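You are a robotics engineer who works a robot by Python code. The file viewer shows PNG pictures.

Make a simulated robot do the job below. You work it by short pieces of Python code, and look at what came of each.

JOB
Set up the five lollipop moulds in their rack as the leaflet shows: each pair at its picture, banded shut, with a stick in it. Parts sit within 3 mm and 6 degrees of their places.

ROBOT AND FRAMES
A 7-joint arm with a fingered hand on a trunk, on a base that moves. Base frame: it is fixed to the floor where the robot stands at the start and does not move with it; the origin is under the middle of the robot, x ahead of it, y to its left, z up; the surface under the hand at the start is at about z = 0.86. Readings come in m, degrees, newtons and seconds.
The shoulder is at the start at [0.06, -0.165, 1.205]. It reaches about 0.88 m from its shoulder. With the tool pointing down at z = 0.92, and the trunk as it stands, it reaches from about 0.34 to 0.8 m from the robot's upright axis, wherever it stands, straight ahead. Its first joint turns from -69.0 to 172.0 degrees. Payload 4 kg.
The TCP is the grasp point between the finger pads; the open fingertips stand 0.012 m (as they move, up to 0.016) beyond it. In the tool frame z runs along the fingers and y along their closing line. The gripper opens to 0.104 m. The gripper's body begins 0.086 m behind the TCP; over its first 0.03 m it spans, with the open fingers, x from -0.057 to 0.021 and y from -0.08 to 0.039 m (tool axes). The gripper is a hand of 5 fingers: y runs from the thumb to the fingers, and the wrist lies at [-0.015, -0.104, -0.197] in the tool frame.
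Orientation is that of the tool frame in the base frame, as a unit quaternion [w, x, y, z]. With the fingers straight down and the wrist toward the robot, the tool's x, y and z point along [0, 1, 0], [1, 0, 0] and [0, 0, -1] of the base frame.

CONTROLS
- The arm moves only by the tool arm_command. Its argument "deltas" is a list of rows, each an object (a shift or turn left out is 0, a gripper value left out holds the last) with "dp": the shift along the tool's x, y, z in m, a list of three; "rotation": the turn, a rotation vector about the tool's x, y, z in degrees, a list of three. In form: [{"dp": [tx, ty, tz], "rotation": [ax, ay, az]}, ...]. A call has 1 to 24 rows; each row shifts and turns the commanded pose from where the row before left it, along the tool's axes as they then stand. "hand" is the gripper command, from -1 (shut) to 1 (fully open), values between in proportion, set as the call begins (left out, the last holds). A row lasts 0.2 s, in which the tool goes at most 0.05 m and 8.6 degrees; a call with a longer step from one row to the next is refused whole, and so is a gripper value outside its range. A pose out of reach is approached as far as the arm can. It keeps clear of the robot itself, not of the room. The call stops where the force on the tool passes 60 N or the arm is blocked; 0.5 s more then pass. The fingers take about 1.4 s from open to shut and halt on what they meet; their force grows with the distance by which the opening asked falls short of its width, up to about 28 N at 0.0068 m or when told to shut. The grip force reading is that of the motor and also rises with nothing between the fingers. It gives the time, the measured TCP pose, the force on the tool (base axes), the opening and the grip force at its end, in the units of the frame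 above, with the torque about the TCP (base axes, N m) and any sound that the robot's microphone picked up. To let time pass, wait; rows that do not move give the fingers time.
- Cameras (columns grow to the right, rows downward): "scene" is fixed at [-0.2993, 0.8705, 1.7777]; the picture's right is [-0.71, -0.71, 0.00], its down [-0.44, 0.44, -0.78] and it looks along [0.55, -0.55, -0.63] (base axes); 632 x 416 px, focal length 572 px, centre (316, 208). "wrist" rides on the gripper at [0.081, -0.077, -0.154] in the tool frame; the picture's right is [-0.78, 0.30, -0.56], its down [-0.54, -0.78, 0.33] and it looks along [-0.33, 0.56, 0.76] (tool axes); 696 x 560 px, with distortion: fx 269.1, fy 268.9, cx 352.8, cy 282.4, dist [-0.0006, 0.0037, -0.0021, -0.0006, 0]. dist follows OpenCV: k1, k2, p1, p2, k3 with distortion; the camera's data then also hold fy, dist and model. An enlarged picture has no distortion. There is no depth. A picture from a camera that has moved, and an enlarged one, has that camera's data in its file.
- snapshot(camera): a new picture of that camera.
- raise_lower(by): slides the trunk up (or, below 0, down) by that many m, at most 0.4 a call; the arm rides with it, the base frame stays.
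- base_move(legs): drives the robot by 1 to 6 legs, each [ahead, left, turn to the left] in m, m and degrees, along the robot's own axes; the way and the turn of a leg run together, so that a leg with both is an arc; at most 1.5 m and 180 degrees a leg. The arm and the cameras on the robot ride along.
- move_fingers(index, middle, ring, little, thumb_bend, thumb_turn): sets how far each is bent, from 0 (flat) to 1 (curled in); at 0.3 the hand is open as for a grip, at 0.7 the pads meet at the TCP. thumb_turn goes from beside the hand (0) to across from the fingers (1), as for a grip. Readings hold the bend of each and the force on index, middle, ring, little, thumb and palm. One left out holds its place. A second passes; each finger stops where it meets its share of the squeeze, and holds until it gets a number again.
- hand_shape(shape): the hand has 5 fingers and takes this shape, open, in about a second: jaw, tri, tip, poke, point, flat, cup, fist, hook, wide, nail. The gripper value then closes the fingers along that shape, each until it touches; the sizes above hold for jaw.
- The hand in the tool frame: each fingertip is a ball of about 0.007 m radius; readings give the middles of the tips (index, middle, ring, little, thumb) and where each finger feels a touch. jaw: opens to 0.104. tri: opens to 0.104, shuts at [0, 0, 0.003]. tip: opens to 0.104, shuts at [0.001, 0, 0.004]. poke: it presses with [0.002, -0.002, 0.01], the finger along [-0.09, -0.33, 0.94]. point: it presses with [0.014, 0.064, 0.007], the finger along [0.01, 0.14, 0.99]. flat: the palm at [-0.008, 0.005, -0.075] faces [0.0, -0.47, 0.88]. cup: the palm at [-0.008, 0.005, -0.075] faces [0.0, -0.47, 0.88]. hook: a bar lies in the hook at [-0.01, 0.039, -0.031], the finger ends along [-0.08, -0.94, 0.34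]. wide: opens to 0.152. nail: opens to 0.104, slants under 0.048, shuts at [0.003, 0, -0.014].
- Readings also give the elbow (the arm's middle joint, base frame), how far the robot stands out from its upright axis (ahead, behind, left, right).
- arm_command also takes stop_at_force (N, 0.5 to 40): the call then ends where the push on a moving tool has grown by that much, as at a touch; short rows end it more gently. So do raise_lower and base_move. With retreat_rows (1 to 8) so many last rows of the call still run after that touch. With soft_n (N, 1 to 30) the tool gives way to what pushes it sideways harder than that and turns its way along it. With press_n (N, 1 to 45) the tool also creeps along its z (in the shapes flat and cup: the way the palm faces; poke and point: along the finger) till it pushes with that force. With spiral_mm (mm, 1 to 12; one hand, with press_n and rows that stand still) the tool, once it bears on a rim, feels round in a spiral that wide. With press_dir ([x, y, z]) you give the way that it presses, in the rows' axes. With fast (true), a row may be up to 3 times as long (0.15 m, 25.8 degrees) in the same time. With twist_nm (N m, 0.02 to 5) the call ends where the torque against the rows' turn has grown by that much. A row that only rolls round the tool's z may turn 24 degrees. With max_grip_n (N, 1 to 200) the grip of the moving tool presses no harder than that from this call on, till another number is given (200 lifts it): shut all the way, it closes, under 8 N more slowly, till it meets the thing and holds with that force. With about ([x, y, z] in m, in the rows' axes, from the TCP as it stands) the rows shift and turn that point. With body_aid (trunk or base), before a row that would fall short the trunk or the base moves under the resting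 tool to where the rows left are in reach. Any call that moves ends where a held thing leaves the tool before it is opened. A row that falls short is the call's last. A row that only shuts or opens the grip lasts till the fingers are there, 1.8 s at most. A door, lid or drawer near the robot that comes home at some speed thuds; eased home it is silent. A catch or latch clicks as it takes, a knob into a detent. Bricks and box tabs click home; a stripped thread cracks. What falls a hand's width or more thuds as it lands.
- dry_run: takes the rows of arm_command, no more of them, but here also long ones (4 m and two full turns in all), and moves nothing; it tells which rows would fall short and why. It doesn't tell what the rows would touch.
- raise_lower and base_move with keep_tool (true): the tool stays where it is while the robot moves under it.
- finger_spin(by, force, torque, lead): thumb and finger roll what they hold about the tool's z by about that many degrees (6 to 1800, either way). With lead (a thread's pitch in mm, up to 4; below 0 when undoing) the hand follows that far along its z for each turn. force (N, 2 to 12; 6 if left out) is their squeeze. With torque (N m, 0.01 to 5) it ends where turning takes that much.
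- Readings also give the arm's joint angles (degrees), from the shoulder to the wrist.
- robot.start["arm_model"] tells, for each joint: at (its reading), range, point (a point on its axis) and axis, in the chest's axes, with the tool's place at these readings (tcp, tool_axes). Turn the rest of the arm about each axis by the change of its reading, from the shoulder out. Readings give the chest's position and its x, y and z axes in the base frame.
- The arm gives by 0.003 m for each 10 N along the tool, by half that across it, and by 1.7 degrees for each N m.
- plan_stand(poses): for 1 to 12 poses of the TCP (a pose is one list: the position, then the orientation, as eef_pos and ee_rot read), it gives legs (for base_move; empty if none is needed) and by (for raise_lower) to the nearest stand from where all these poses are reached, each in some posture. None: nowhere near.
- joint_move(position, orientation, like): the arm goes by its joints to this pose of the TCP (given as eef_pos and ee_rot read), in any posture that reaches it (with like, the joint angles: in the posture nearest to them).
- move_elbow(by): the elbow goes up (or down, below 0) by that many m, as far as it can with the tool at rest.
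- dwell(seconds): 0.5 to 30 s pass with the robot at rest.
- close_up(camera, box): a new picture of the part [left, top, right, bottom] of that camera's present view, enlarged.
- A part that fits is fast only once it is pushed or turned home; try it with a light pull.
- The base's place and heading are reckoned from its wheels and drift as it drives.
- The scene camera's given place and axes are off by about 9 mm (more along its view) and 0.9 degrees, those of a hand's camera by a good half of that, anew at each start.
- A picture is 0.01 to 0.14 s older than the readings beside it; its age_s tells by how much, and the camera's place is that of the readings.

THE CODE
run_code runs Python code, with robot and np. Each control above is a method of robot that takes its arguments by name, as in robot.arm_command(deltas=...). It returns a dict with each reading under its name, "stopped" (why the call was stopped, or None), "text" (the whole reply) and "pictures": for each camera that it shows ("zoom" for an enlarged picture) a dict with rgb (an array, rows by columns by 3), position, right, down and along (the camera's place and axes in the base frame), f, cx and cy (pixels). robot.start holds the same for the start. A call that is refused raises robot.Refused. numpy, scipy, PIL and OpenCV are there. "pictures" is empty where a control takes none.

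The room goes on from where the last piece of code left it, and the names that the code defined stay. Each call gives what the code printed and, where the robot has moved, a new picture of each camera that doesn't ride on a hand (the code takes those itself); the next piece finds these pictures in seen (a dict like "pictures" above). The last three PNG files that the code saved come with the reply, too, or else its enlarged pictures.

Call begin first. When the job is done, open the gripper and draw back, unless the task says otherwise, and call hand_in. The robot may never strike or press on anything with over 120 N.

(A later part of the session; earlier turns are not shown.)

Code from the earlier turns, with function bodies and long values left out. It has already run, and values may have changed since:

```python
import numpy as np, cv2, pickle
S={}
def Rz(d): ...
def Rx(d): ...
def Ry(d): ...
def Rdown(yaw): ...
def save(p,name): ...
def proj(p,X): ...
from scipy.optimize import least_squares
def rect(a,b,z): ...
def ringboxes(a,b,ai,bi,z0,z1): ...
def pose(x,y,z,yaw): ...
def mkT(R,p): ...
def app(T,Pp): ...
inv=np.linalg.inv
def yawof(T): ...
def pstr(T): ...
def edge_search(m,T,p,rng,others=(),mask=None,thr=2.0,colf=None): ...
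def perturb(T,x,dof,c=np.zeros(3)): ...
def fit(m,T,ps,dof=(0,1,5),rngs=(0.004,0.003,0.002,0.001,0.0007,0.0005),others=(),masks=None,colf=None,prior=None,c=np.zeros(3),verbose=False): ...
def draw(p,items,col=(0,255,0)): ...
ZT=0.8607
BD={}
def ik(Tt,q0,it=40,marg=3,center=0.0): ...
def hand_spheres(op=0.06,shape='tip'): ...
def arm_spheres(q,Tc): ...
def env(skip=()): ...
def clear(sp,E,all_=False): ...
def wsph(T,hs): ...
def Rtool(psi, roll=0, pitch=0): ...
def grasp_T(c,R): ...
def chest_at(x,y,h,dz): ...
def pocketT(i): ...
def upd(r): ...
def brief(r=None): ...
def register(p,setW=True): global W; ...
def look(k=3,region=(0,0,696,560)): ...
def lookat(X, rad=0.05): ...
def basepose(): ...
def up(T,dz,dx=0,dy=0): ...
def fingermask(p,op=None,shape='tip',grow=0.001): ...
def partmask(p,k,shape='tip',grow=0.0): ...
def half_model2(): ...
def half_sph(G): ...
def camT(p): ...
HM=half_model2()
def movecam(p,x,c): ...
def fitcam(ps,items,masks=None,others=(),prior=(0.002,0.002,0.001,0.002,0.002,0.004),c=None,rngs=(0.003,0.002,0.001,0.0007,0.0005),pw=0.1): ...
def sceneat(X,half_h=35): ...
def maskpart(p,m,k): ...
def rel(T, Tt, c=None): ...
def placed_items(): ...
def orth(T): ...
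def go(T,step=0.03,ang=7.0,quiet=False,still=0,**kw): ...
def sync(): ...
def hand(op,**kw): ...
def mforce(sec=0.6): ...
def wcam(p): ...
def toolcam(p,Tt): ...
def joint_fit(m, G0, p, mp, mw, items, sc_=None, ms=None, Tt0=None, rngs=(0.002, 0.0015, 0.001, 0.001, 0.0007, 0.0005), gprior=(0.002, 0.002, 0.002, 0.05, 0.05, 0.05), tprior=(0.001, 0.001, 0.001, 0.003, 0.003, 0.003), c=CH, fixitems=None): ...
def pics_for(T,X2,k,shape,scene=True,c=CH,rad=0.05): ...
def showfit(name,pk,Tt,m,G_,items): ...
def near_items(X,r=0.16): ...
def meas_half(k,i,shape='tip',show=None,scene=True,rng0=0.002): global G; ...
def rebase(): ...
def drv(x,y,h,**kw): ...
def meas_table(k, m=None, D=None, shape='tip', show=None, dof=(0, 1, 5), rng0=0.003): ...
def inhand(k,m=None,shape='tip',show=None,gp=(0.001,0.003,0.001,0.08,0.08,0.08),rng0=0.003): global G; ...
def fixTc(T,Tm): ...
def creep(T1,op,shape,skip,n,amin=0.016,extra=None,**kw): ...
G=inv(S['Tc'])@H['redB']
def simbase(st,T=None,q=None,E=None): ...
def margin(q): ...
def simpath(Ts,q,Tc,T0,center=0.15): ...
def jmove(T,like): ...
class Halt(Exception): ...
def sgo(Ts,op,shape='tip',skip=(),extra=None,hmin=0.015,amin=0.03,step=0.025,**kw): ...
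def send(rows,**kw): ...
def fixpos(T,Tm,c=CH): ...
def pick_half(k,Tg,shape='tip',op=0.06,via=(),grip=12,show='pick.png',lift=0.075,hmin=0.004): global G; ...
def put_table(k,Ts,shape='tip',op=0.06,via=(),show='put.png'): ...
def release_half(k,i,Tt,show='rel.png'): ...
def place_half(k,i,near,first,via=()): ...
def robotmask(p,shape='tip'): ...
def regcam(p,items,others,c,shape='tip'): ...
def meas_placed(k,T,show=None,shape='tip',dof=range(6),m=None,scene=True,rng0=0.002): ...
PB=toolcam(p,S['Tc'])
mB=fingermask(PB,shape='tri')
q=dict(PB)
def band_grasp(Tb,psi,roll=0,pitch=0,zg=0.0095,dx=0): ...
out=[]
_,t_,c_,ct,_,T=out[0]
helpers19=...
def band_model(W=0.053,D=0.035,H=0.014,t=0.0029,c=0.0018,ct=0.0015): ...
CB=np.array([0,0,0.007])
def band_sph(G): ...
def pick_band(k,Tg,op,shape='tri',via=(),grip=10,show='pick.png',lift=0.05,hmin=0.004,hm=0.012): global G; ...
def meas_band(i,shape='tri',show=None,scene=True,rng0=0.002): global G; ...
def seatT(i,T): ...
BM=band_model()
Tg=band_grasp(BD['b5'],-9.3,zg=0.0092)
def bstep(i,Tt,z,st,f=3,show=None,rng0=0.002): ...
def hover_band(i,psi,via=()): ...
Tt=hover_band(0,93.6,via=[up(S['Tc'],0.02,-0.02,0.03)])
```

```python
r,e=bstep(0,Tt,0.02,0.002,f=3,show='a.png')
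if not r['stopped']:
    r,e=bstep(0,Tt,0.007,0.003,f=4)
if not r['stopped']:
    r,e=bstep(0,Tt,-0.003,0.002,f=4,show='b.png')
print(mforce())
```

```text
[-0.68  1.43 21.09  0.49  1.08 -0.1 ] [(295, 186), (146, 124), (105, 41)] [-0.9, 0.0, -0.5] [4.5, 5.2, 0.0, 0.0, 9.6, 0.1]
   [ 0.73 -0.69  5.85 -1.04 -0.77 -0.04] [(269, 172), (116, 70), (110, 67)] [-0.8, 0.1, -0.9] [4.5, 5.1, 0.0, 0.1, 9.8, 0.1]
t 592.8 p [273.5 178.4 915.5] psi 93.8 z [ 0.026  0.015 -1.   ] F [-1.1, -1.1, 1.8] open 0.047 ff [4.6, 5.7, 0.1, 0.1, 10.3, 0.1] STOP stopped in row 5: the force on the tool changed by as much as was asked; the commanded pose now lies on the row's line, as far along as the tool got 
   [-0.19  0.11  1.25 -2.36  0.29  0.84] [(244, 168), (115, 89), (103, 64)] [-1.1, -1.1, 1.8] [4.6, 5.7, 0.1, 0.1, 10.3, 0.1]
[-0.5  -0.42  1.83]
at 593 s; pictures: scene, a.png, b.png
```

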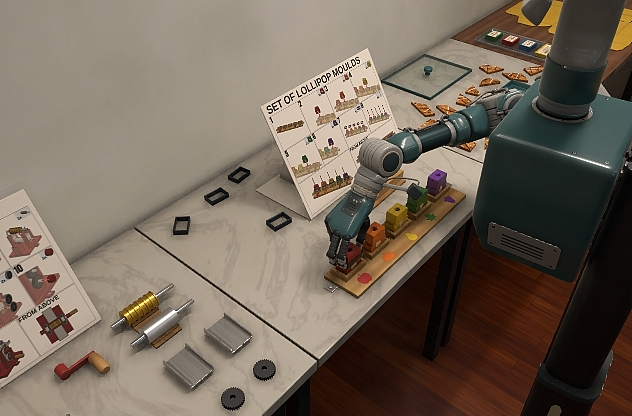

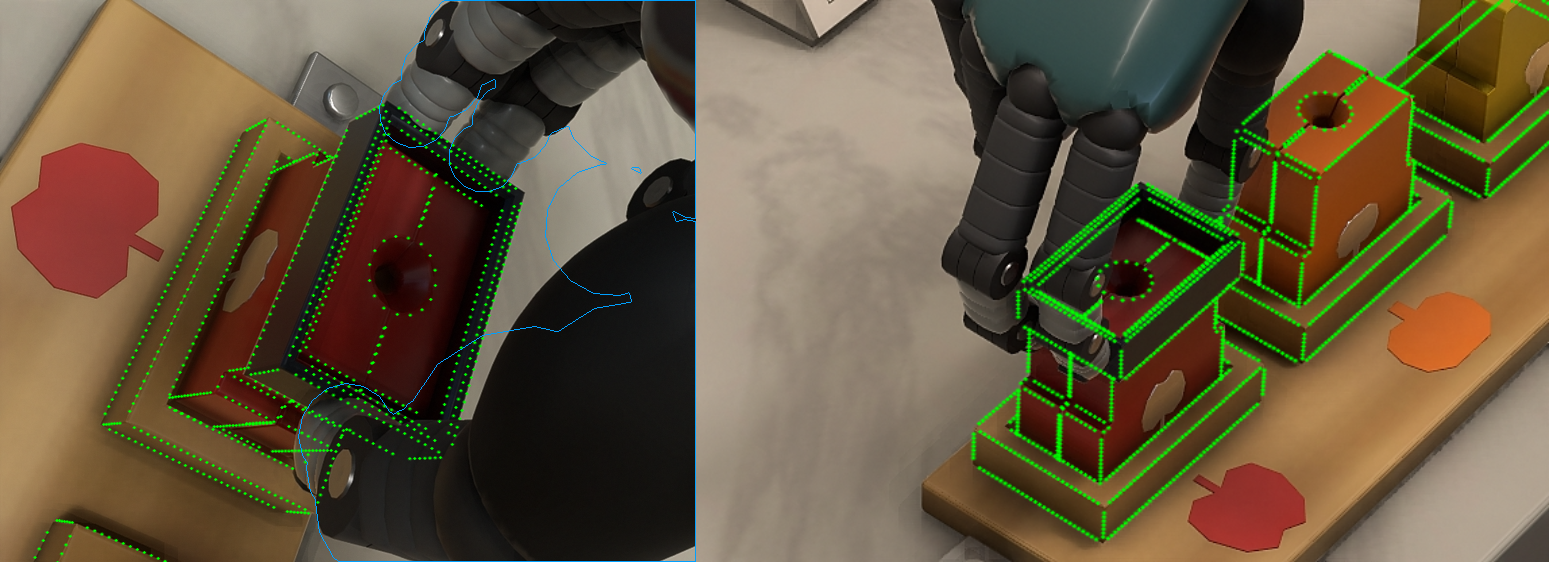

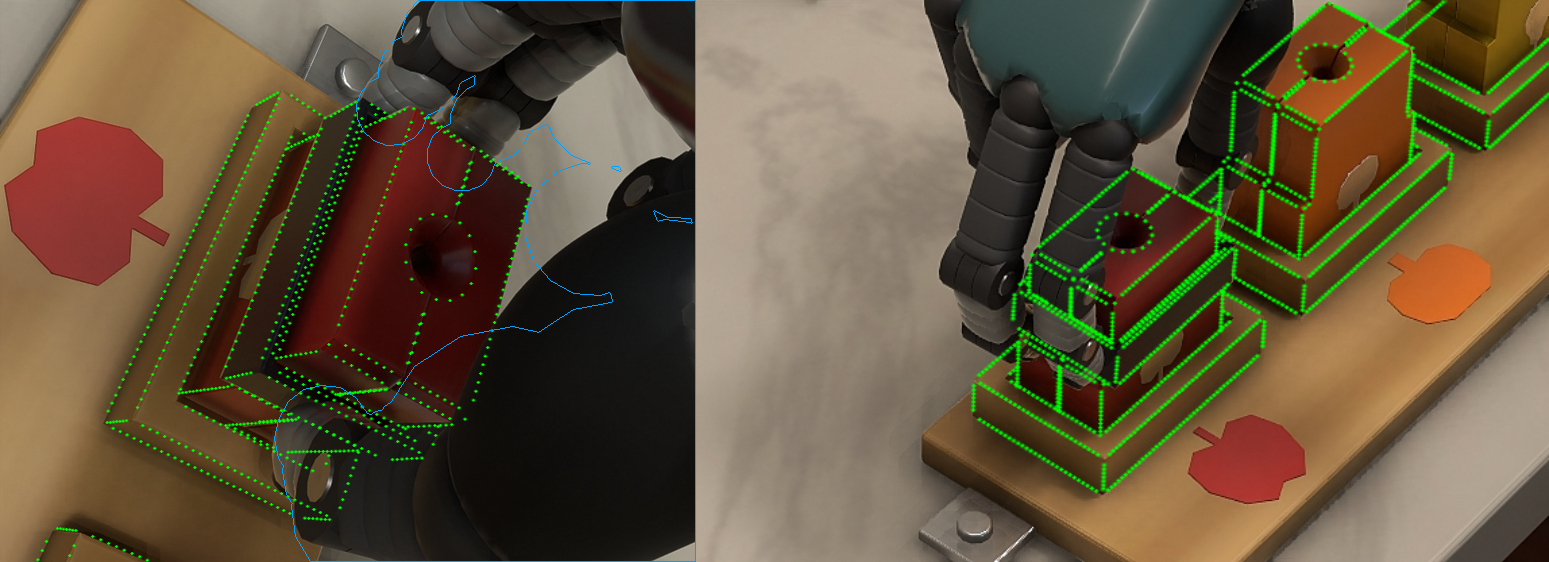

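```python
def release_band(k,i,Tt,op):
    BD[k]=Tt.copy(); o=S['r']['opening']+0.005; hand((o+op)/2); hand(op)
    r=go(up(S['Tc'],0.035),step=0.005,quiet=True,stop_at_force=4); go(up(S['Tc'],0.025),step=0.015,quiet=True)
    BD[k]=meas_placed(k,BD[k],'rel.png',shape='tri',m=BM); print('  rests',k,rel(BD[k],Tt),S['mi'])
release_band('b5',0,Tt,0.064)
s=sceneat(pocketT(0)[:3,3]+[0,0,0.035]); save((255*(s['rgb']/255.)**0.7).astype(np.uint8),'c.png')
```

```text
rests b5 [-0.27 -0.04 -0.38 -0.41 -0.21  0.71] ((215, 0.039), (465, 0.034))
at 598 s; pictures: scene, rel.png, c.png
```

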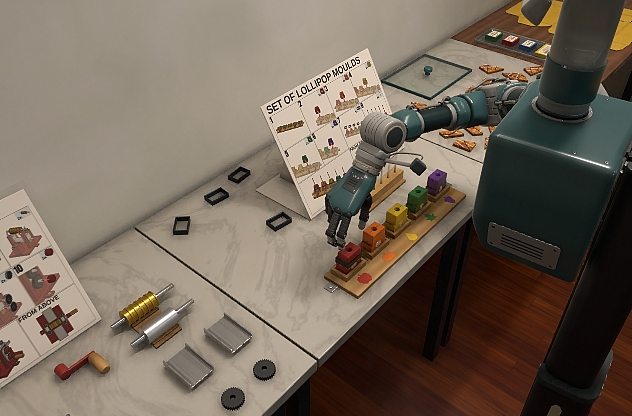

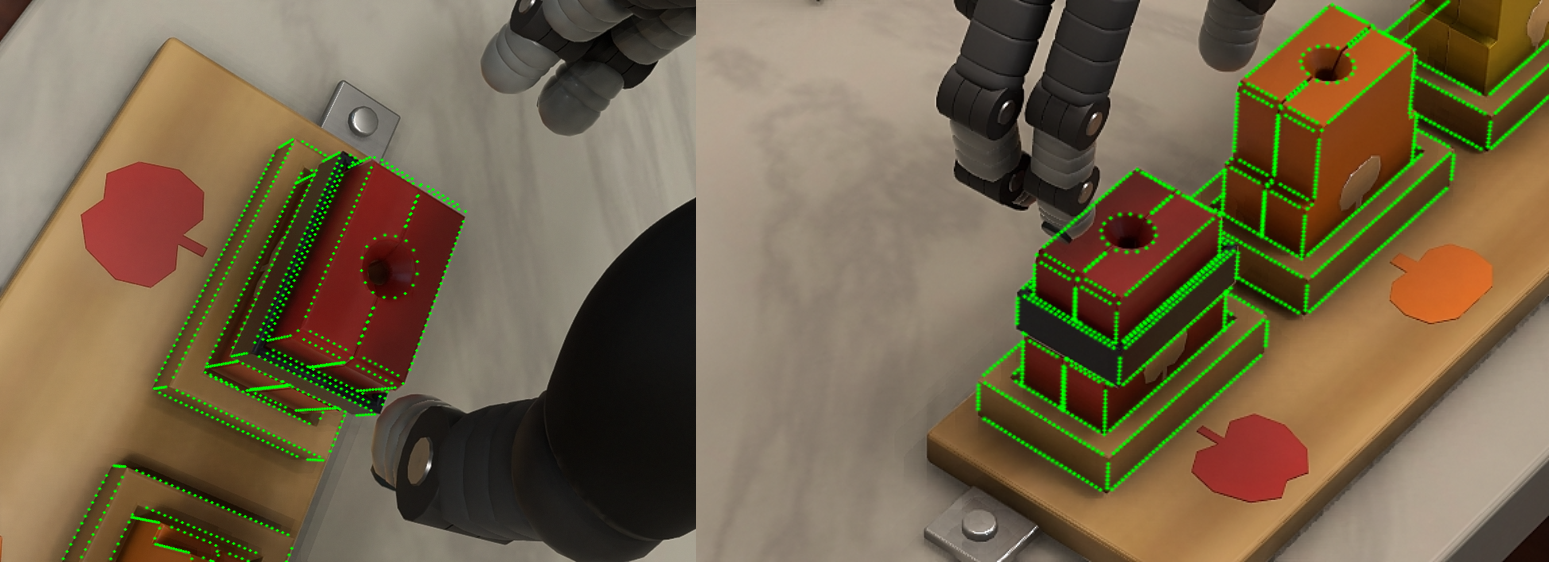

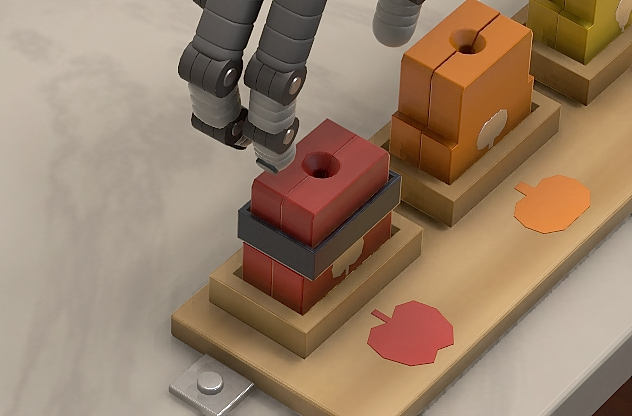

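```python
def wallpinch(Tb,psi,roll,pitch,dx=0,zg=0.0095):
    R0_=Rdown(psi); return grasp_T(app(Tb,[0,0,zg])-0.016*R0_[:,1]+dx*R0_[:,0],Rtool(psi,roll,pitch))
E=env(['b3','table']); rr=[]
for roll in range(-50,-10,5):
    for pitch in (-8,-4,0,4):
        T=wallpinch(BD['b3'],10,roll,pitch); sp=wsph(T,hand_spheres(0.016)); c=clear(sp,E); rr.append((round(c[0]*1000),c[1],int(c[2]),roll,pitch,round((sp[30:,2]-sp[30:,3]).min()-ZT,3)))
print(sorted(rr,reverse=True)[:8])
Tb4=band_grasp(BD['b4'],-3.8,-8,0,dx=0.005); Tb2=band_grasp(BD['b2'],-1.8,-4,-3); Tb3=wallpinch(BD['b3'],10,-30,0); Tb1=band_grasp(BD['b1'],-42.1)
print(clear(wsph(Tb1,hand_spheres(0.066,'tri')),env(['b1','table']),True))
stage={k:pose(x,y,ZT,90) for k,(x,y) in dict(b4=(0.375,0.25),b2=(0.375,0.345),b3=(0.47,0.30)).items()}
for st in [(x,y,h,dz) for x in (-0.04,-0.09) for y in (0.25,0.35) for h in (8,20) for dz in (0.02,0.12)]:
    row=[]; Tc=chest_at(*st); q0,e=ik(inv(Tc)@mkT(Rtool(20),[0.42,0.27,1.0]),[55,35,-65,105,30,-80,60],it=30,center=0.3)
    for T in (Tb4,Tb2,Tb3,Tb1,band_grasp(stage['b4'],0),band_grasp(stage['b2'],0),band_grasp(pocketT(1)@pose(0,0,0.03,0),93.6)):
        o=simpath([up(T,0.08,0,0.04),T],q0,Tc,mkT(Rtool(20),[0.42,0.27,1.0])); row.append((max(a[0] for a in o),min(a[1] for a in o),round(1000*clear(arm_spheres(o[-1][2],Tc)[2:],env())[0])))
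    print(st,row)
```

```text
[(24, 'leafbase', 12, -40, -8, np.float64(0.046)), (23, 'wall', 5, -50, -4, np.float64(0.021)), (23, 'leafbase', 12, -45, -8, np.float64(0.032)), (22, 'wall', 5, -40, -4, np.float64(0.051)), (22, 'wall', 5, -45, -4, np.float64(0.036)), (22, 'leafbase', 14, -50, -8, np.float64(0.017)), (20, 'wall', 5, -50, 0, np.float64(0.025)), (20, 'leaf', 50, -35, -4, np.float64(0.061))]
[('wall', 38, 5), ('b2', 56, 12), ('rollers', 117, 22), ('b4', 155, 41)]
(-0.04, 0.25, 8, 0.02) [(0, 17, 74), (0, 18, 17), (0, 18, -10), (0, 14, 105), (0, 11, 54), (0, 10, 95), (0, 4, 89)]
(-0.04, 0.25, 8, 0.12) [(0, 22, 74), (0, 23, 30), (0, 22, -4), (8, 1, 108), (0, 16, 54), (0, 12, 96), (0, 9, 89)]
(-0.04, 0.25, 20, 0.02) [(0, 10, 74), (0, 11, 12), (0, 10, -14), (0, 12, 105), (0, 4, 54), (0, 6, 89), (11, 1, 89)]
(-0.04, 0.25, 20, 0.12) [(0, 15, 74), (0, 16, 23), (0, 16, -7), (0, 17, 105), (0, 11, 54), (0, 9, 95), (0, 4, 89)]
(-0.04, 0.35, 8, 0.02) [(0, 12, 74), (0, 13, 28), (0, 13, -4), (0, 13, 105), (0, 2, 54), (0, 7, 95), (0, 6, 89)]
(-0.04, 0.35, 8, 0.12) [(0, 17, 74), (0, 18, 39), (0, 18, 2), (0, 18, 105), (0, 10, 54), (0, 13, 101), (0, 11, 89)]
(-0.04, 0.35, 20, 0.02) [(0, 6, 74), (0, 7, 24), (0, 7, -5), (0, 6, 105), (26, 1, 54), (4, 1, 84), (0, 1, 89)]
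(-0.04, 0.35, 20, 0.12) [(0, 12, 74), (0, 13, 35), (0, 12, -1), (0, 12, 105), (0, 5, 54), (0, 7, 109), (0, 7, 89)]
(-0.09, 0.25, 8, 0.02) [(0, 26, 74), (0, 28, 32), (0, 27, -2), (24, 13, 116), (0, 16, 54), (0, 15, 104), (0, 13, 89)]
(-0.09, 0.25, 8, 0.12) [(0, 31, 74), (0, 20, 45), (4, 5, 11), (46, 6, 130), (0, 22, 54), (0, 18, 100), (0, 18, 89)]
(-0.09, 0.25, 20, 0.02) [(0, 19, 74), (0, 20, 24), (0, 20, -6), (0, 21, 105), (0, 12, 54), (0, 10, 91), (0, 8, 89)]
(-0.09, 0.25, 20, 0.12) [(0, 24, 74), (0, 25, 38), (0, 25, 1), (17, 1, 104), (0, 19, 54), (0, 15, 103), (0, 13, 89)]
(-0.09, 0.35, 8, 0.02) [(0, 22, 74), (0, 23, 40), (0, 23, 4), (0, 23, 105), (0, 11, 54), (0, 15, 98), (0, 15, 89)]
(-0.09, 0.35, 8, 0.12) [(0, 27, 74), (0, 28, 47), (0, 12, 15), (11, 1, 104), (0, 18, 54), (0, 22, 105), (0, 20, 89)]
(-0.09, 0.35, 20, 0.02) [(0, 15, 74), (0, 17, 35), (0, 17, 1), (0, 16, 105), (0, 4, 54), (0, 9, 100), (0, 10, 89)]
(-0.09, 0.35, 20, 0.12) [(0, 21, 74), (0, 22, 43), (0, 21, 7), (0, 21, 105), (0, 13, 54), (0, 15, 110), (0, 15, 89)]
at 598 s; pictures: none, as the robot has not moved
```

```python
Tb3=wallpinch(BD['b3'],5,-45,-4); print(clear(wsph(Tb3,hand_spheres(0.016)),env(['b3']),True))
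Tb2=band_grasp(BD['b2'],-1.8,-8,-3)
Th=mkT(Rtool(10),[0.46,0.30,1.0])
for st in [(x,y,h,dz) for x in (-0.04,-0.08) for y in (0.45,0.55) for h in (-10,5,20) for dz in (0.12,0.2)]:
    row=[]; Tc=chest_at(*st); q0,e=ik(inv(Tc)@Th,[45,50,-60,105,50,-60,40],it=30,center=0.3)
    for T in (Tb4,Tb2,Tb3,Tb1,band_grasp(stage['b4'],0),band_grasp(stage['b2'],0),wallpinch(stage['b3'],0,-45,-4)):
        o=simpath([up(T,0.08,0,0.04),T],q0,Tc,Th); row.append((max(a[0] for a in o),min(a[1] for a in o),round(1000*clear(arm_spheres(o[-1][2],Tc)[2:],env())[0])))
    print(st,row)
```

```text
[('table', 0, 10), ('wall', 19, 5), ('leafbase', 26, 12), ('b2', 32, 17)]
(-0.04, 0.45, -10, 0.12) [(0, 32, 74), (0, 28, 65), (29, 11, 62), (0, 14, 106), (0, 17, 54), (0, 19, 110), (0, 6, 77)]
(-0.04, 0.45, -10, 0.2) [(0, 40, 74), (82, 9, 65), (55, 1, 43), (34, 1, 115), (0, 27, 54), (0, 29, 110), (0, 16, 77)]
(-0.04, 0.45, 5, 0.12) [(0, 24, 74), (0, 26, 59), (0, 25, 57), (0, 26, 105), (0, 10, 54), (0, 12, 110), (0, 1, 77)]
(-0.04, 0.45, 5, 0.2) [(0, 32, 74), (0, 28, 65), (48, 16, 57), (0, 27, 105), (0, 20, 54), (0, 22, 110), (0, 11, 77)]
(-0.04, 0.45, 20, 0.12) [(0, 17, 74), (0, 19, 56), (0, 19, 50), (0, 18, 105), (0, 5, 54), (0, 5, 110), (0, 1, 68)]
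(-0.04, 0.45, 20, 0.2) [(0, 26, 74), (0, 27, 61), (0, 27, 61), (0, 26, 105), (0, 16, 54), (0, 16, 110), (0, 8, 77)]
(-0.04, 0.55, -10, 0.12) [(0, 36, 74), (1, 7, 66), (35, 10, 56), (0, 27, 105), (0, 20, 54), (0, 17, 110), (0, 15, 77)]
(-0.04, 0.55, -10, 0.2) [(0, 44, 74), (41, 1, 105), (70, 1, 49), (16, 1, 95), (0, 30, 54), (0, 27, 110), (0, 24, 77)]
(-0.04, 0.55, 5, 0.12) [(0, 28, 74), (0, 30, 65), (0, 27, 67), (0, 28, 105), (0, 14, 54), (0, 10, 110), (0, 11, 77)]
(-0.04, 0.55, 5, 0.2) [(0, 36, 74), (2, 5, 66), (39, 16, 50), (0, 35, 105), (0, 24, 54), (0, 20, 110), (0, 20, 77)]
(-0.04, 0.55, 20, 0.12) [(0, 24, 74), (0, 25, 65), (0, 24, 63), (0, 23, 105), (0, 11, 54), (0, 5, 110), (0, 10, 77)]
(-0.04, 0.55, 20, 0.2) [(0, 32, 74), (0, 33, 65), (6, 1, 65), (0, 31, 105), (0, 21, 54), (0, 16, 110), (0, 18, 77)]
(-0.08, 0.45, -10, 0.12) [(0, 41, 74), (35, 1, 79), (50, 1, 46), (35, 1, 111), (0, 24, 54), (0, 26, 110), (0, 11, 77)]
(-0.08, 0.45, -10, 0.2) [(0, 48, 74), (66, 16, 53), (87, 1, 41), (59, 4, 127), (0, 33, 54), (0, 36, 110), (0, 21, 77)]
(-0.08, 0.45, 5, 0.12) [(0, 32, 74), (0, 30, 65), (5, 1, 65), (0, 29, 105), (0, 16, 54), (0, 18, 110), (0, 6, 77)]
(-0.08, 0.45, 5, 0.2) [(0, 39, 74), (20, 5, 67), (54, 1, 45), (29, 1, 114), (0, 26, 54), (0, 28, 110), (0, 16, 77)]
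(-0.08, 0.45, 20, 0.12) [(0, 25, 74), (0, 27, 61), (0, 26, 59), (0, 26, 105), (0, 10, 54), (0, 11, 110), (0, 3, 77)]
(-0.08, 0.45, 20, 0.2) [(0, 33, 74), (0, 25, 65), (18, 6, 54), (0, 29, 105), (0, 21, 54), (0, 21, 110), (0, 12, 77)]
(-0.08, 0.55, -10, 0.12) [(0, 44, 74), (53, 1, 73), (56, 23, 42), (27, 9, 109), (0, 27, 54), (0, 24, 110), (0, 19, 77)]
(-0.08, 0.55, -10, 0.2) [(0, 52, 74), (91, 2, 81), (93, 18, 51), (57, 1, 115), (0, 36, 54), (0, 33, 110), (0, 28, 77)]
(-0.08, 0.55, 5, 0.12) [(0, 36, 74), (1, 7, 66), (30, 1, 59), (0, 36, 105), (0, 20, 54), (0, 16, 110), (0, 16, 77)]
(-0.08, 0.55, 5, 0.2) [(0, 44, 74), (42, 1, 103), (70, 1, 53), (39, 11, 112), (0, 30, 54), (0, 26, 110), (0, 24, 77)]
(-0.08, 0.55, 20, 0.12) [(0, 31, 74), (0, 32, 65), (0, 18, 67), (0, 30, 105), (0, 16, 54), (0, 11, 110), (0, 15, 77)]
(-0.08, 0.55, 20, 0.2) [(0, 38, 74), (10, 6, 69), (39, 5, 57), (0, 34, 105), (0, 26, 54), (0, 21, 110), (0, 22, 77)]
at 598 s; pictures: none, as the robot has not moved
```

```python
helpers20=r'''
def put_band(k,Ts,op,shape='tri',via=(),show='put.png'):
    o0=S['r']['opening']+0.005
    sgo(list(via)+[up(Ts@inv(G),0.03)],o0,shape,extra=band_sph(G),hmin=0.008)
    inhand(k,BM,shape=shape); Tq=Ts@inv(G)
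    r=go(up(Tq,0.006),step=0.007,quiet=True,stop_at_force=4)
    if r['stopped']: raise Halt('stopped')
    r=go(up(Tq,-0.005),step=0.0015,stop_at_force=2.5,quiet=True); T=S['T']@G; print('  down at',pstr(T))
    BD[k]=pose(T[0,3],T[1,3],ZT,yawof(T)); hand((o0+op)/2); hand(op)
    go(up(S['Tc'],0.03),step=0.008,quiet=True)
    Tm=meas_table(k,BM,BD,shape=shape,dof=(0,1,2,5),show=show); BD[k]=pose(Tm[0,3],Tm[1,3],ZT,yawof(Tm))
'''
open('helpers20.py','w').write(helpers20); exec(helpers20)
sgo([up(S['Tc'],0.04),mkT(Rtool(20),[0.38,0.05,1.05])],0.064,'tri')
drv(-0.10,0.52,8); drv(-0.045,0.52,8)
sgo([mkT(Rtool(0),[0.46,0.30,1.04])],0.064,'tri')
p=register(look()); sync(); print(basepose())
stage={k:pose(x,y,ZT,a) for k,(x,y,a) in dict(b4=(0.375,0.245,-105),b2=(0.385,0.345,-105),b3=(0.475,0.262,-95)).items()}
Tb4=band_grasp(BD['b4'],-3.8,-8,0,dx=0.006,zg=0.0098)
pick_band('b4',Tb4,0.047,via=[up(Tb4,0.05,-0.02,0.04)],lift=0.03,hm=0.008)
```

```text
sgo hand 46 arm 163 (now 182) q [ 45.  60. -52. 130.  44. -76.  52.]
drive clearance (np.float64(0.08868719828138208), 'sticks', np.int64(10))
base [-0.102  0.519  8.862] None
drive clearance (np.float64(0.1216789931891204), 'rollers', np.int64(0))
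base [-0.047  0.522  8.162] None
  sgo hand 123 arm 215 (now 229) q [ 38.  78. -47. 126.  46. -67.  59.]
reg 1475 / 1716 scale 1.0000 dyaw -0.34 shift at centre [ 0.5 -5.9]
(np.float64(-0.04625333233834808), np.float64(0.5199950541538448), 7.726424988112478)
  sgo hand 13 arm 86 (now 89) q [ 30.  74. -56. 101.  33. -49.  55.]
  seen b4 [-0.25 -0.5   1.22  0.    0.    0.66] (228, 0.112)
  seen b4 [ 0.03 -0.44 -1.31  0.    0.    0.59] (217, 0.095)
  seen b4 [ 0.65 -0.59  0.22  0.    0.    0.61] (200, 0.085)
  seen b4 [ 0.04  0.34 -0.38  0.    0.    0.64] (192, 0.091)
  grasp err [-0.01 -0.34 -0.38  0.   -0.    0.  ]
t 617.5 p [507.4 178.9 873.6] psi -4.1 z [-0.011 -0.137 -0.991] F [-1.1, -0.2, -0.2] open 0.0314 ff [5.2, 4.1, 0.1, 0.0, 9.0, 0.0]  
  touch [[0.0094, 0.0175, 0.0039], [-0.0097, 0.0173, 0.0036], None, None, [0.0008, -0.0181, 0.0031]]
  in hand moved [-0.56 -0.1  -0.6   0.96  0.83  0.88] (308, 0.052) centre [-4.9  0.2  7.5]
  in hand moved [-0.05 -0.09  0.16 -0.44 -0.02 -0.14] (307, 0.017) centre [-4.9  0.1  7.3]
at 619 s; pictures: scene, pick.png
```

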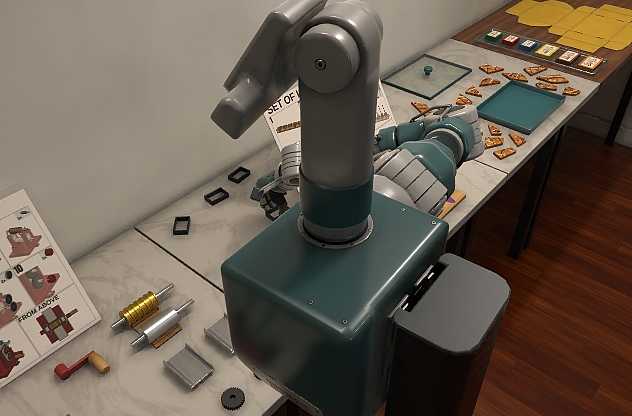

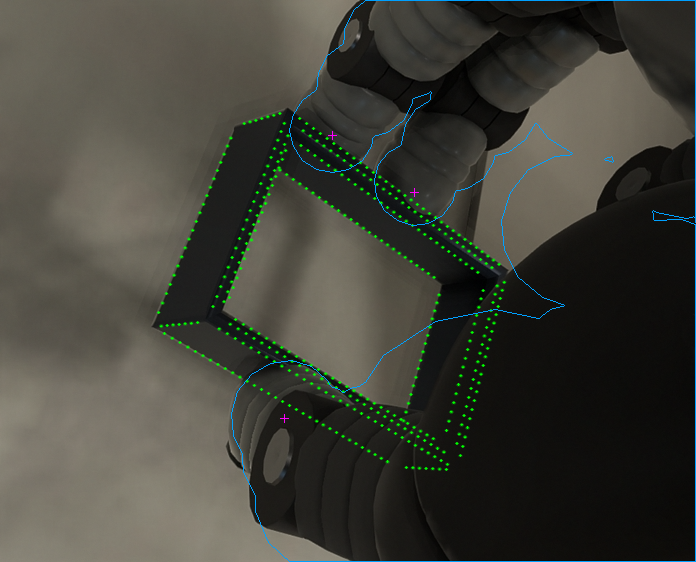

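```python
put_band('b4',stage['b4'],0.047,via=[up(S['Tc'],0.015,-0.03,0.04)])
Tb2=band_grasp(BD['b2'],-1.8,-8,-3,zg=0.010)
pick_band('b2',Tb2,0.047,via=[up(S['Tc'],0.02,0.03,0.03),up(Tb2,0.05,-0.05,0.05)],lift=0.035,hm=0.01)
put_band('b2',stage['b2'],0.047,via=[up(S['Tc'],0.015,-0.05,0.05)])
```

```text
sgo hand 22 arm 100 (now 102) q [ 18.  76. -56. 128.  16. -75.  86.]
  in hand moved [-0.35 -0.2  -0.08  0.1   0.05 -0.8 ] (308, 0.034) centre [-4.5 -0.1  7.4]
t 624.9 p [376.1 250.5 874.1] psi -16.0 z [-0.055 -0.147 -0.988] F [-0.3, -0.3, -0.6] open 0.0315 ff [5.1, 4.0, 0.1, 0.0, 9.1, 0.0] STOP stopped in row 6: the force on the tool changed by as much as was asked; the commanded pose now lies on the row's line, as far along as the tool got 
  down at [374.3 245.2 860.5] yaw -105.37 tilt(zx,zy) 0.16 0.09
  seen b4 [-0.74  0.04 -0.19  0.    0.    0.02] (244, 0.129)
  sgo hand 16 arm 64 (now 63) q [ 50.  44. -53.  58.  39. -47.  25.]
  seen b2 [-2.45 -1.06  0.75  0.    0.    0.47] (253, 0.115)
  seen b2 [ 0.21  0.96 -0.34  0.    0.    0.58] (245, 0.125)
  seen b2 [ 0.28 -0.22  0.2   0.    0.    0.45] (227, 0.133)
  seen b2 [ 0.44  0.27 -0.94  0.    0.    0.51] (224, 0.137)
  seen b2 [ 0.52 -0.13 -0.64  0.    0.    0.5 ] (221, 0.136)
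  grasp err [ 0.43  0.17 -0.7   0.   -0.   -0.  ]
t 639.7 p [695.4 219.2 872.8] psi -1.5 z [ 0.041 -0.142 -0.989] F [-0.8, 0.0, 3.2] open 0.0287 ff [4.4, 4.5, 0.1, 0.0, 11.7, 0.1]  
  touch [[0.0091, 0.0167, 0.0038], [-0.0081, 0.0154, 0.0043], None, None, [0.0003, -0.0218, 0.0047]]
  in hand moved [-0.06 -1.35 -0.27  1.35  1.09 -0.91] (300, 0.026) centre [ 0.1 -1.7  6.9]
  in hand moved [ 0.04  0.14  0.13 -1.1  -0.9   0.18] (305, 0.022) centre [ 0.  -1.5  6.7]
  sgo hand 29 arm 72 (now 140) q [ 21.  58. -57. 129.   6. -90.  83.]
  in hand moved [ 0.29 -0.2   0.2   0.76  2.52  2.15] (314, 0.042) centre [-0.3 -1.7  6.6]
t 648.9 p [386.5 348.3 873.4] psi -16.7 z [-0.02  -0.186 -0.982] F [0.2, 0.7, 0.6] open 0.028 ff [4.7, 4.8, 0.1, 0.0, 9.5, 0.1] STOP stopped in row 5: the force on the tool changed by as much as was asked; the commanded pose now lies on the row's line, as far along as the tool got 
  down at [384.6 347.3 859.9] yaw -105.29 tilt(zx,zy) -0.05 -0.10
  seen b2 [-0.96 -0.59 -1.08  0.    0.   -0.61] (253, 0.135)
at 652 s; pictures: scene, pick.png, put.png
```

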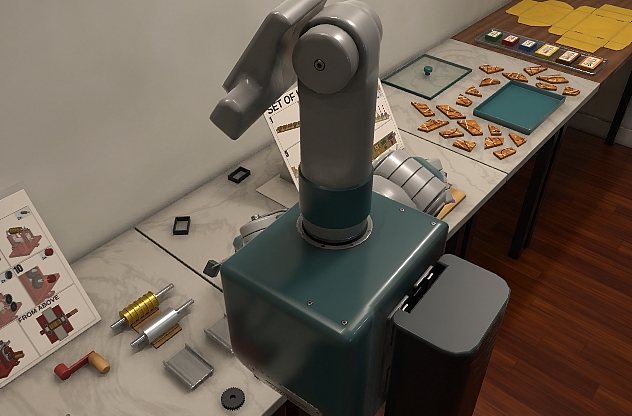

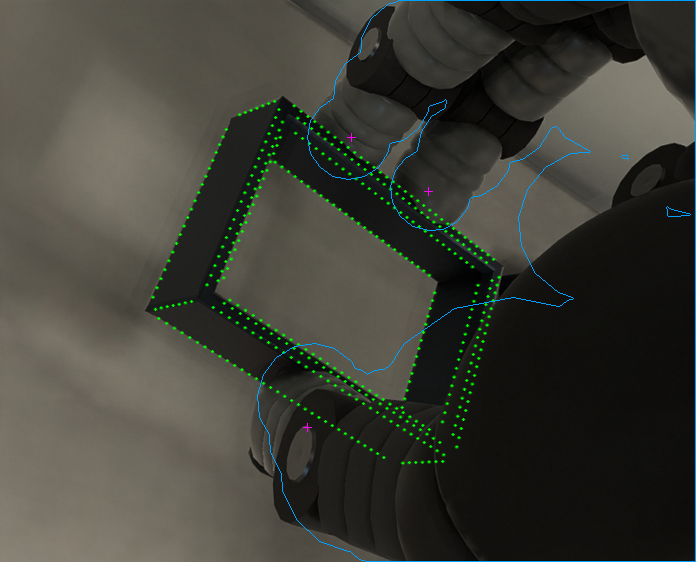

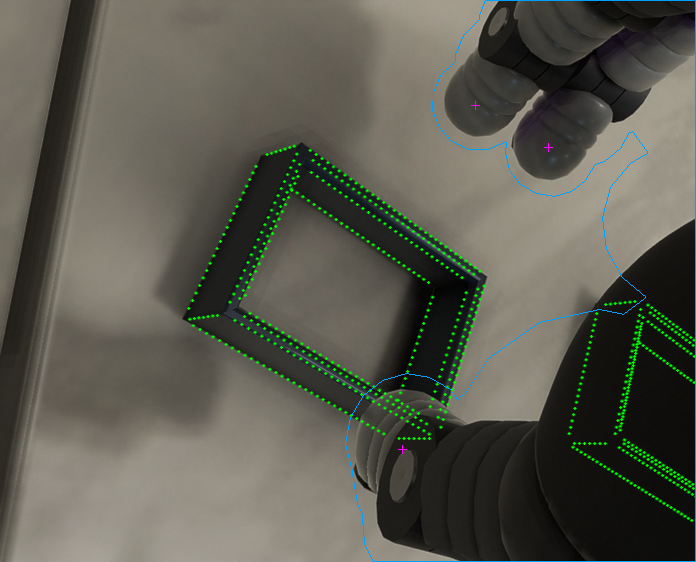

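```python
go(up(S['Tc'],0.03),quiet=True)
Tb3=wallpinch(BD['b3'],7,-45,-3,zg=0.0105); print(clear(wsph(Tb3,hand_spheres(0.016)),env(['b3','table']),True))
pick_band('b3',Tb3,0.015,shape='tip',via=[mkT(Rtool(0,-25),[0.56,0.30,0.98]),up(Tb3,0.06,-0.02,0.08)],lift=0.025,hm=0.01,grip=10)
print(pstr(S['Tc']@G))
```

```text
[('wall', 20, 5), ('leafbase', 27, 12), ('leaf', 59, 50), ('b1', 70, 51)]
  sgo hand 20 arm 54 (now 50) q [ 52.  42. -63.  50.   9. -44.  24.]
  seen b3 [-4.08  0.48 -1.33  0.    0.    0.22] (274, 0.101)
  seen b3 [ 1.47  0.13 -2.04  0.    0.    0.29] (202, 0.123)
  seen b3 [-0.12 -0.63  0.79  0.    0.    1.36] (103, 0.096)
  grasp err [-0.92  0.68 -0.75  0.    0.    0.  ]
t 667.1 p [709.9 117.3 874.3] psi 8.9 z [ 0.135 -0.695 -0.706] F [0.6, 0.0, -0.1] open 0.0 ff [9.4, 0.0, 0.0, 0.1, 9.5, 0.0]  
  touch [[0.003, 0.0023, 0.004], None, None, None, [0.001, -0.001, 0.0027]]
  in hand moved [-0.94  1.67 -0.23 -0.02  0.11 -1.94] (263, 0.05) centre [ 4.3 16.8  6.6]
  in hand moved [-0.35 -0.26 -0.73  4.24  3.33  7.1 ] (203, 0.074) centre [ 5.1 16.5  6.8]
[728.7 118.2 884.8] yaw -73.40 tilt(zx,zy) -3.34 -4.29
at 669 s; pictures: scene, pick.png
```

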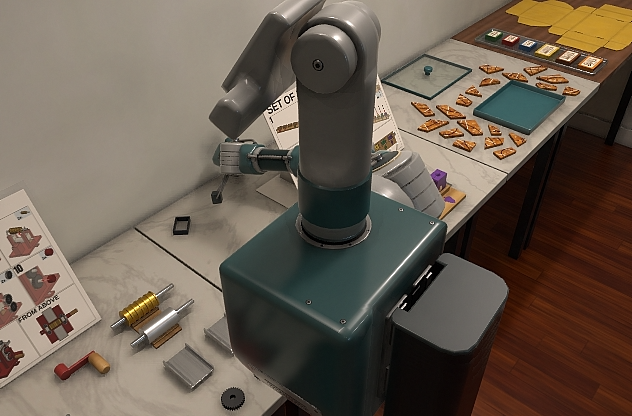

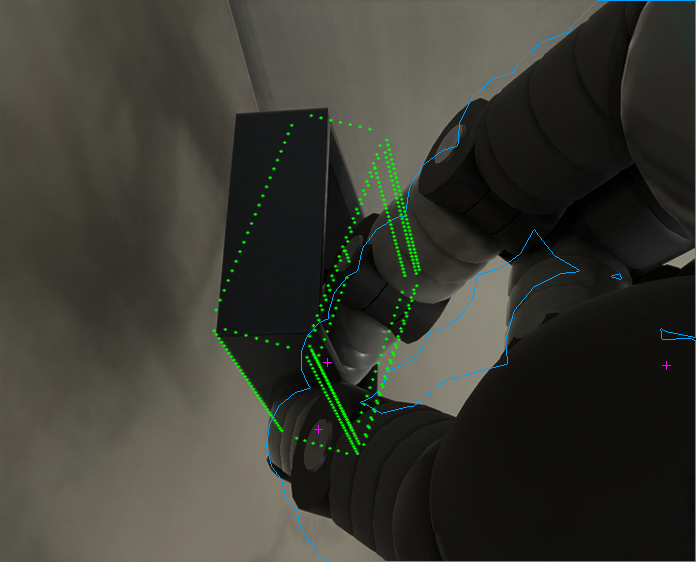

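```python
pf=toolcam(lookat([app(S['Tc']@G,CB)],0.045),S['Tc']); mf=fingermask(pf,grow=-0.001)
pinch=app(S['Tc'],[0.002,0.0005,0.0035]); T0=S['Tc']@G; cl=app(inv(T0),pinch); out=[]
for a in (0,-10,-20,-30,10):
    for b in (-12,0,12):
        for c_ in (-12,0,12):
            T1=T0@mkT(np.eye(3),cl)@mkT(Rx(a)@Ry(b)@Rz(c_),[0,0,0])@mkT(np.eye(3),-cl)
            T,e=fit(BM,T1,[pf],masks=[mf],dof=range(6),rngs=(0.003,0.002,0.001,0.0005),c=cl,prior=(0.002,0.002,0.002,1,1,1)); out.append((e[1]/e[0],e,T))
out.sort(key=lambda o:o[0])
for o in out[:4]: print(o[1],pstr(o[2]),(app(inv(o[2]),pinch)*1000).round(1))
q=dict(pf); q['rgb']=(255*(pf['rgb']/255.)**0.55).astype(np.uint8); save(np.hstack([q['rgb'],draw(q,[(BM,out[0][2])])]),'a.png'); print(upd(robot.dwell(seconds=0.5))['finger forces'])
```

```text
(200, 0.001) [728.6 118.6 884.8] yaw -73.17 tilt(zx,zy) -3.46 -4.48 [ -2.2 -15.6  12. ]
(152, 0.002) [725.0 125.0 883.9] yaw -53.26 tilt(zx,zy) 6.32 -11.37 [ -2.5 -15.6  12. ]
(191, 0.007) [729.0 115.6 885.0] yaw -80.12 tilt(zx,zy) -4.91 3.62 [ -1.7 -15.7  12. ]
(198, 0.009) [725.1 119.0 880.1] yaw -55.57 tilt(zx,zy) 7.53 11.55 [ -2.7 -15.9  12.7]
[9.9, 0.0, 0.0, 0.0, 9.8, 0.1]
at 669 s; pictures: scene, a.png
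```

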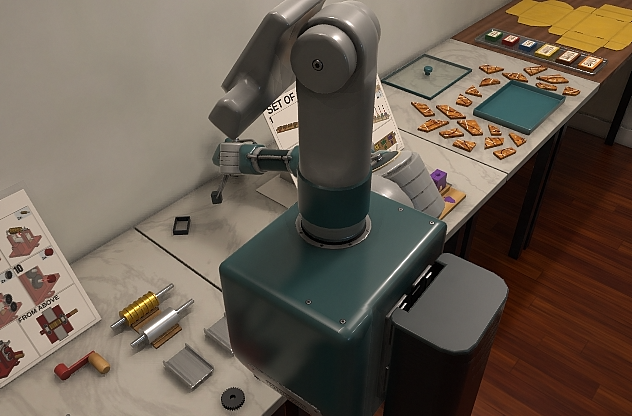

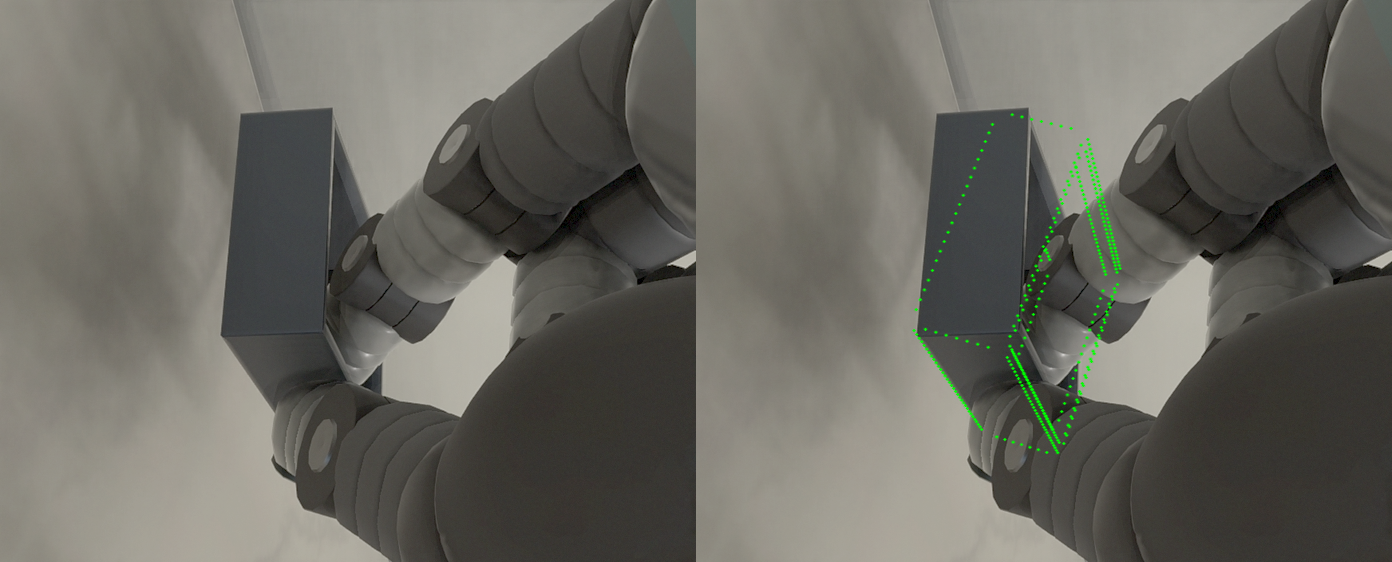

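```python
Xm=np.array([(-26.5,17.5,0),(-26.5,17.5,14),(-26.5,-17.5,14),(-26.5,-17.5,0)])/1000; uv=np.array([(241,114),(332,108),(323,331),(221,334)],float)
def rs(x):
    T=perturb(T0,x,range(6),cl); e=proj(pf,app(T,[(-0.0265,-0.0175,0),(0.0,-0.0175,0)])); d=e[1]-e[0]; d/=np.linalg.norm(d); w=np.array([276,412])-e[0]
    return np.r_[(proj(pf,app(T,Xm))-uv).ravel(),d[0]*w[1]-d[1]*w[0],x[:3]/0.002]
s=least_squares(rs,np.zeros(6),x_scale=0.001); T=perturb(T0,s.x,range(6),cl); print(s.fun.round(1),pstr(T))
T,e=fit(BM,T,[pf],masks=[mf],dof=range(6),rngs=(0.001,0.0005),c=cl,prior=(0.002,0.002,0.002,1,1,1)); print(pstr(T),(app(inv(T),pinch)*1000).round(1))
save(draw(q,[(BM,T)]),'a.png'); G=inv(S['Tc'])@T
print(app(T,[(x,y,0) for x in (-0.0265,0.0265) for y in (-0.0175,0.0175)]))
```

```text
[-0.3 -0.3  0.3  0.3 -0.5 -0.2  0.5  0.2 -0.1  0.9  0.8  0.7] [726.6 118.6 881.7] yaw -73.61 tilt(zx,zy) 13.07 1.49
[726.1 119.3 881.8] yaw -73.26 tilt(zx,zy) 12.90 1.22 [ -0.8 -17.   10.3]
[[0.7022 0.1396 0.8869]
 [0.7348 0.1498 0.8792]
 [0.7174 0.0889 0.8845]
 [0.75   0.0991 0.8768]]
at 669 s; pictures: a.png
```

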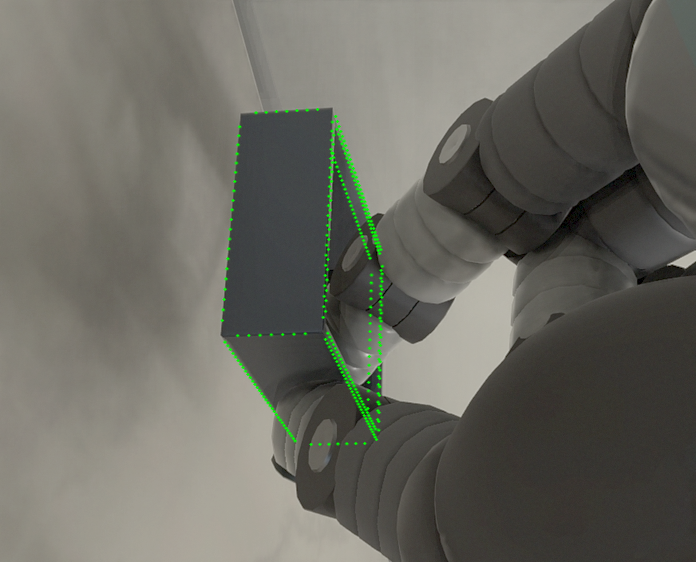

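```python
T0=S['Tc'].copy(); Tw=up(T0,-0.003,-0.01,0.075)
Tq=mkT(Rz(-18)@T0[:3,:3],[0.465,0.262,T0[2,3]-0.003])
sgo([Tw,Tq],0.006,'tip',extra=band_sph(G),hmin=0.008,step=0.012); brief()
pf=toolcam(lookat([app(S['Tc']@G,CB)],0.045),S['Tc']); q=dict(pf); q['rgb']=(255*(pf['rgb']/255.)**0.55).astype(np.uint8); a=draw(q,[(BM,S['Tc']@G)])
go(up(S['Tc'],-0.014),step=0.003,stop_at_force=2.5,quiet=True)
go(up(S['Tc'],-0.012),step=0.0015,stop_at_force=2); print(S['p'])
pf=toolcam(lookat([app(S['Tc']@G,CB)],0.045),S['Tc']); q=dict(pf); q['rgb']=(255*(pf['rgb']/255.)**0.55).astype(np.uint8); save(np.hstack([a,draw(q,[(BM,S['Tc']@G)])]),'a.png')
```

```text
sgo hand 13 arm 64 (now 91) q [  32.   47.  -64.  106.   -4. -103.   52.]
t 675.8 p [464.4 263.5 895.9] psi -9.2 z [-0.09  -0.705 -0.704] F [-0.2, -0.1, -1.1] open 0.0 ff [10.0, 0.0, 0.0, 0.0, 9.9, 0.1]  
t 679.5 p [464.2 264.2 874.1] psi -9.3 z [-0.092 -0.704 -0.704] F [0.0, -0.3, -0.2] open 0.0 ff [9.4, 0.1, 0.0, 0.0, 9.7, 0.1] STOP stopped in row 6: the force on the tool changed by as much as was asked; the commanded pose now lies on the row's line, as far along as the tool got 
[0.4642 0.2642 0.8741]
at 679 s; pictures: scene, a.png
```

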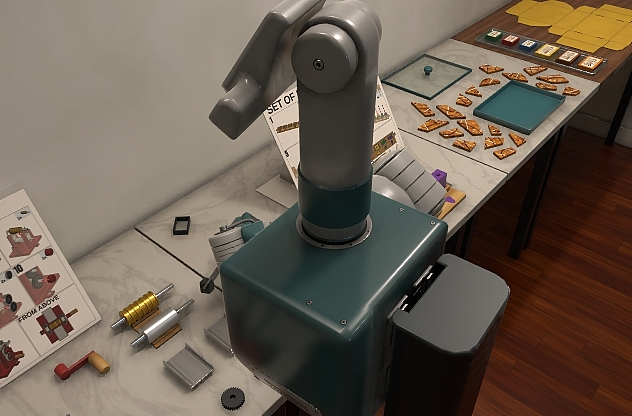

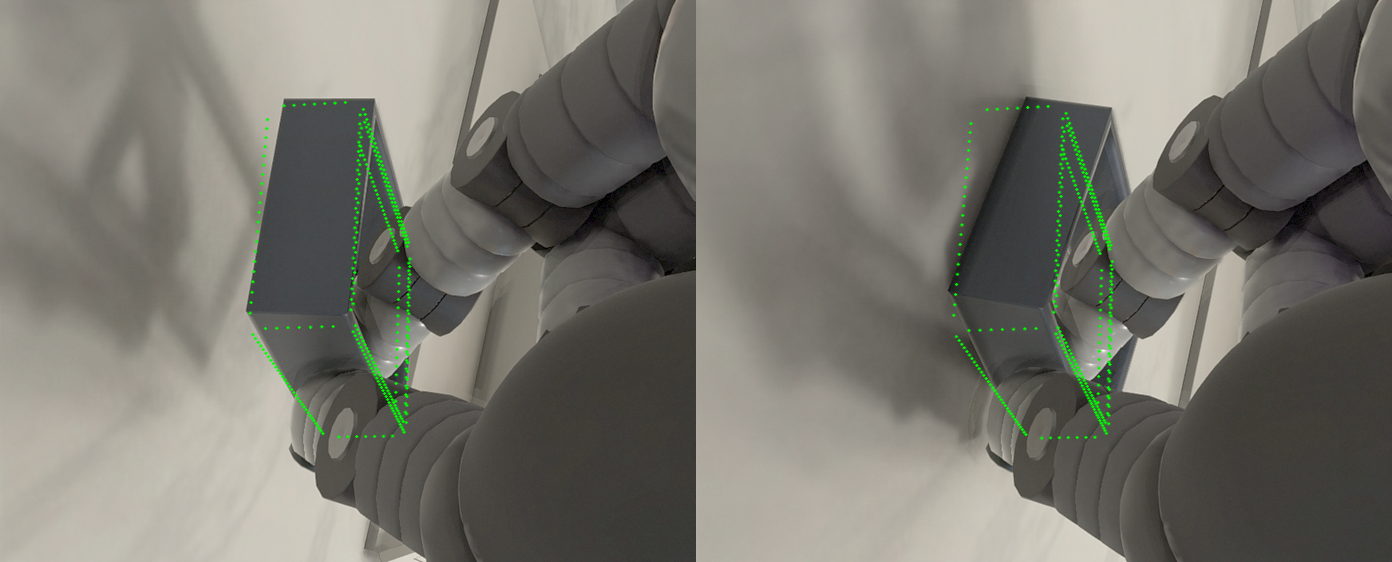

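```python
T=S['Tc']@G; BD['b3']=pose(T[0,3],T[1,3],ZT,yawof(T))
hand(0.008); hand(0.015)
go(up(S['Tc'],0.03,0,0.008),step=0.006,quiet=True,stop_at_force=4)
sgo([up(S['Tc'],0.05),mkT(Rtool(-10),[0.50,0.27,1.01])],0.015)
p=register(look()); sync()
def score(m,T,p,mask=None,others=()):
    d=edge_search(m,T,p,0.0005,others,mask); r=np.abs(((proj(p,app(T,d[0]))-d[1])*d[2]).sum(1)/d[4]*1000); return int(((r<0.25)*d[3]).sum())
for k in ['b3','b2','b4','b1']:
    out=[]
    for a in (-10,-5,0,5,10):
        for d in [(0,0),(0.003,0),(-0.003,0),(0,0.003),(0,-0.003)]:
            T,e=fit(BM,up(BD[k],0,*d)@pose(0,0,0,a),[p],masks=[fingermask(p)],rngs=(0.003,0.002,0.001,0.0005)); out.append((score(BM,T,p,fingermask(p)),T))
        if k!='b3': pass
    out.sort(key=lambda o:-o[0]); print(k,out[0][0],rel(out[0][1],BD[k]),pstr(out[0][1]))
    if out[0][0]>80: BD[k]=out[0][1]
save(cv2.resize(draw(p,placed_items())[200:1600,:1400],None,fx=0.7,fy=0.7,interpolation=cv2.INTER_AREA),'a.png')
```

```text
sgo hand 32 arm 110 (now 182) q [ 27.  68. -34. 117.  39. -73.  59.]
reg 901 / 1034 scale 0.9969 dyaw 0.13 shift at centre [ 0.  -1.3]
b3 158 [ -0.9    2.63   0.     0.     0.   -11.85] [481.7 263.4 860.7] yaw -103.10 tilt(zx,zy) 0.00 0.00
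b2 220 [ 1.31 -0.95  0.    0.    0.   -0.49] [383.0 347.4 860.7] yaw -106.40 tilt(zx,zy) 0.00 0.00
b4 223 [ 1.14 -1.2   0.    0.    0.   -0.34] [373.1 245.1 860.7] yaw -105.69 tilt(zx,zy) 0.00 0.00
b1 183 [-0.34 -0.01  0.    0.    0.    0.03] [666.3 347.6 860.7] yaw 137.90 tilt(zx,zy) 0.00 0.00
at 686 s; pictures: scene, a.png
```

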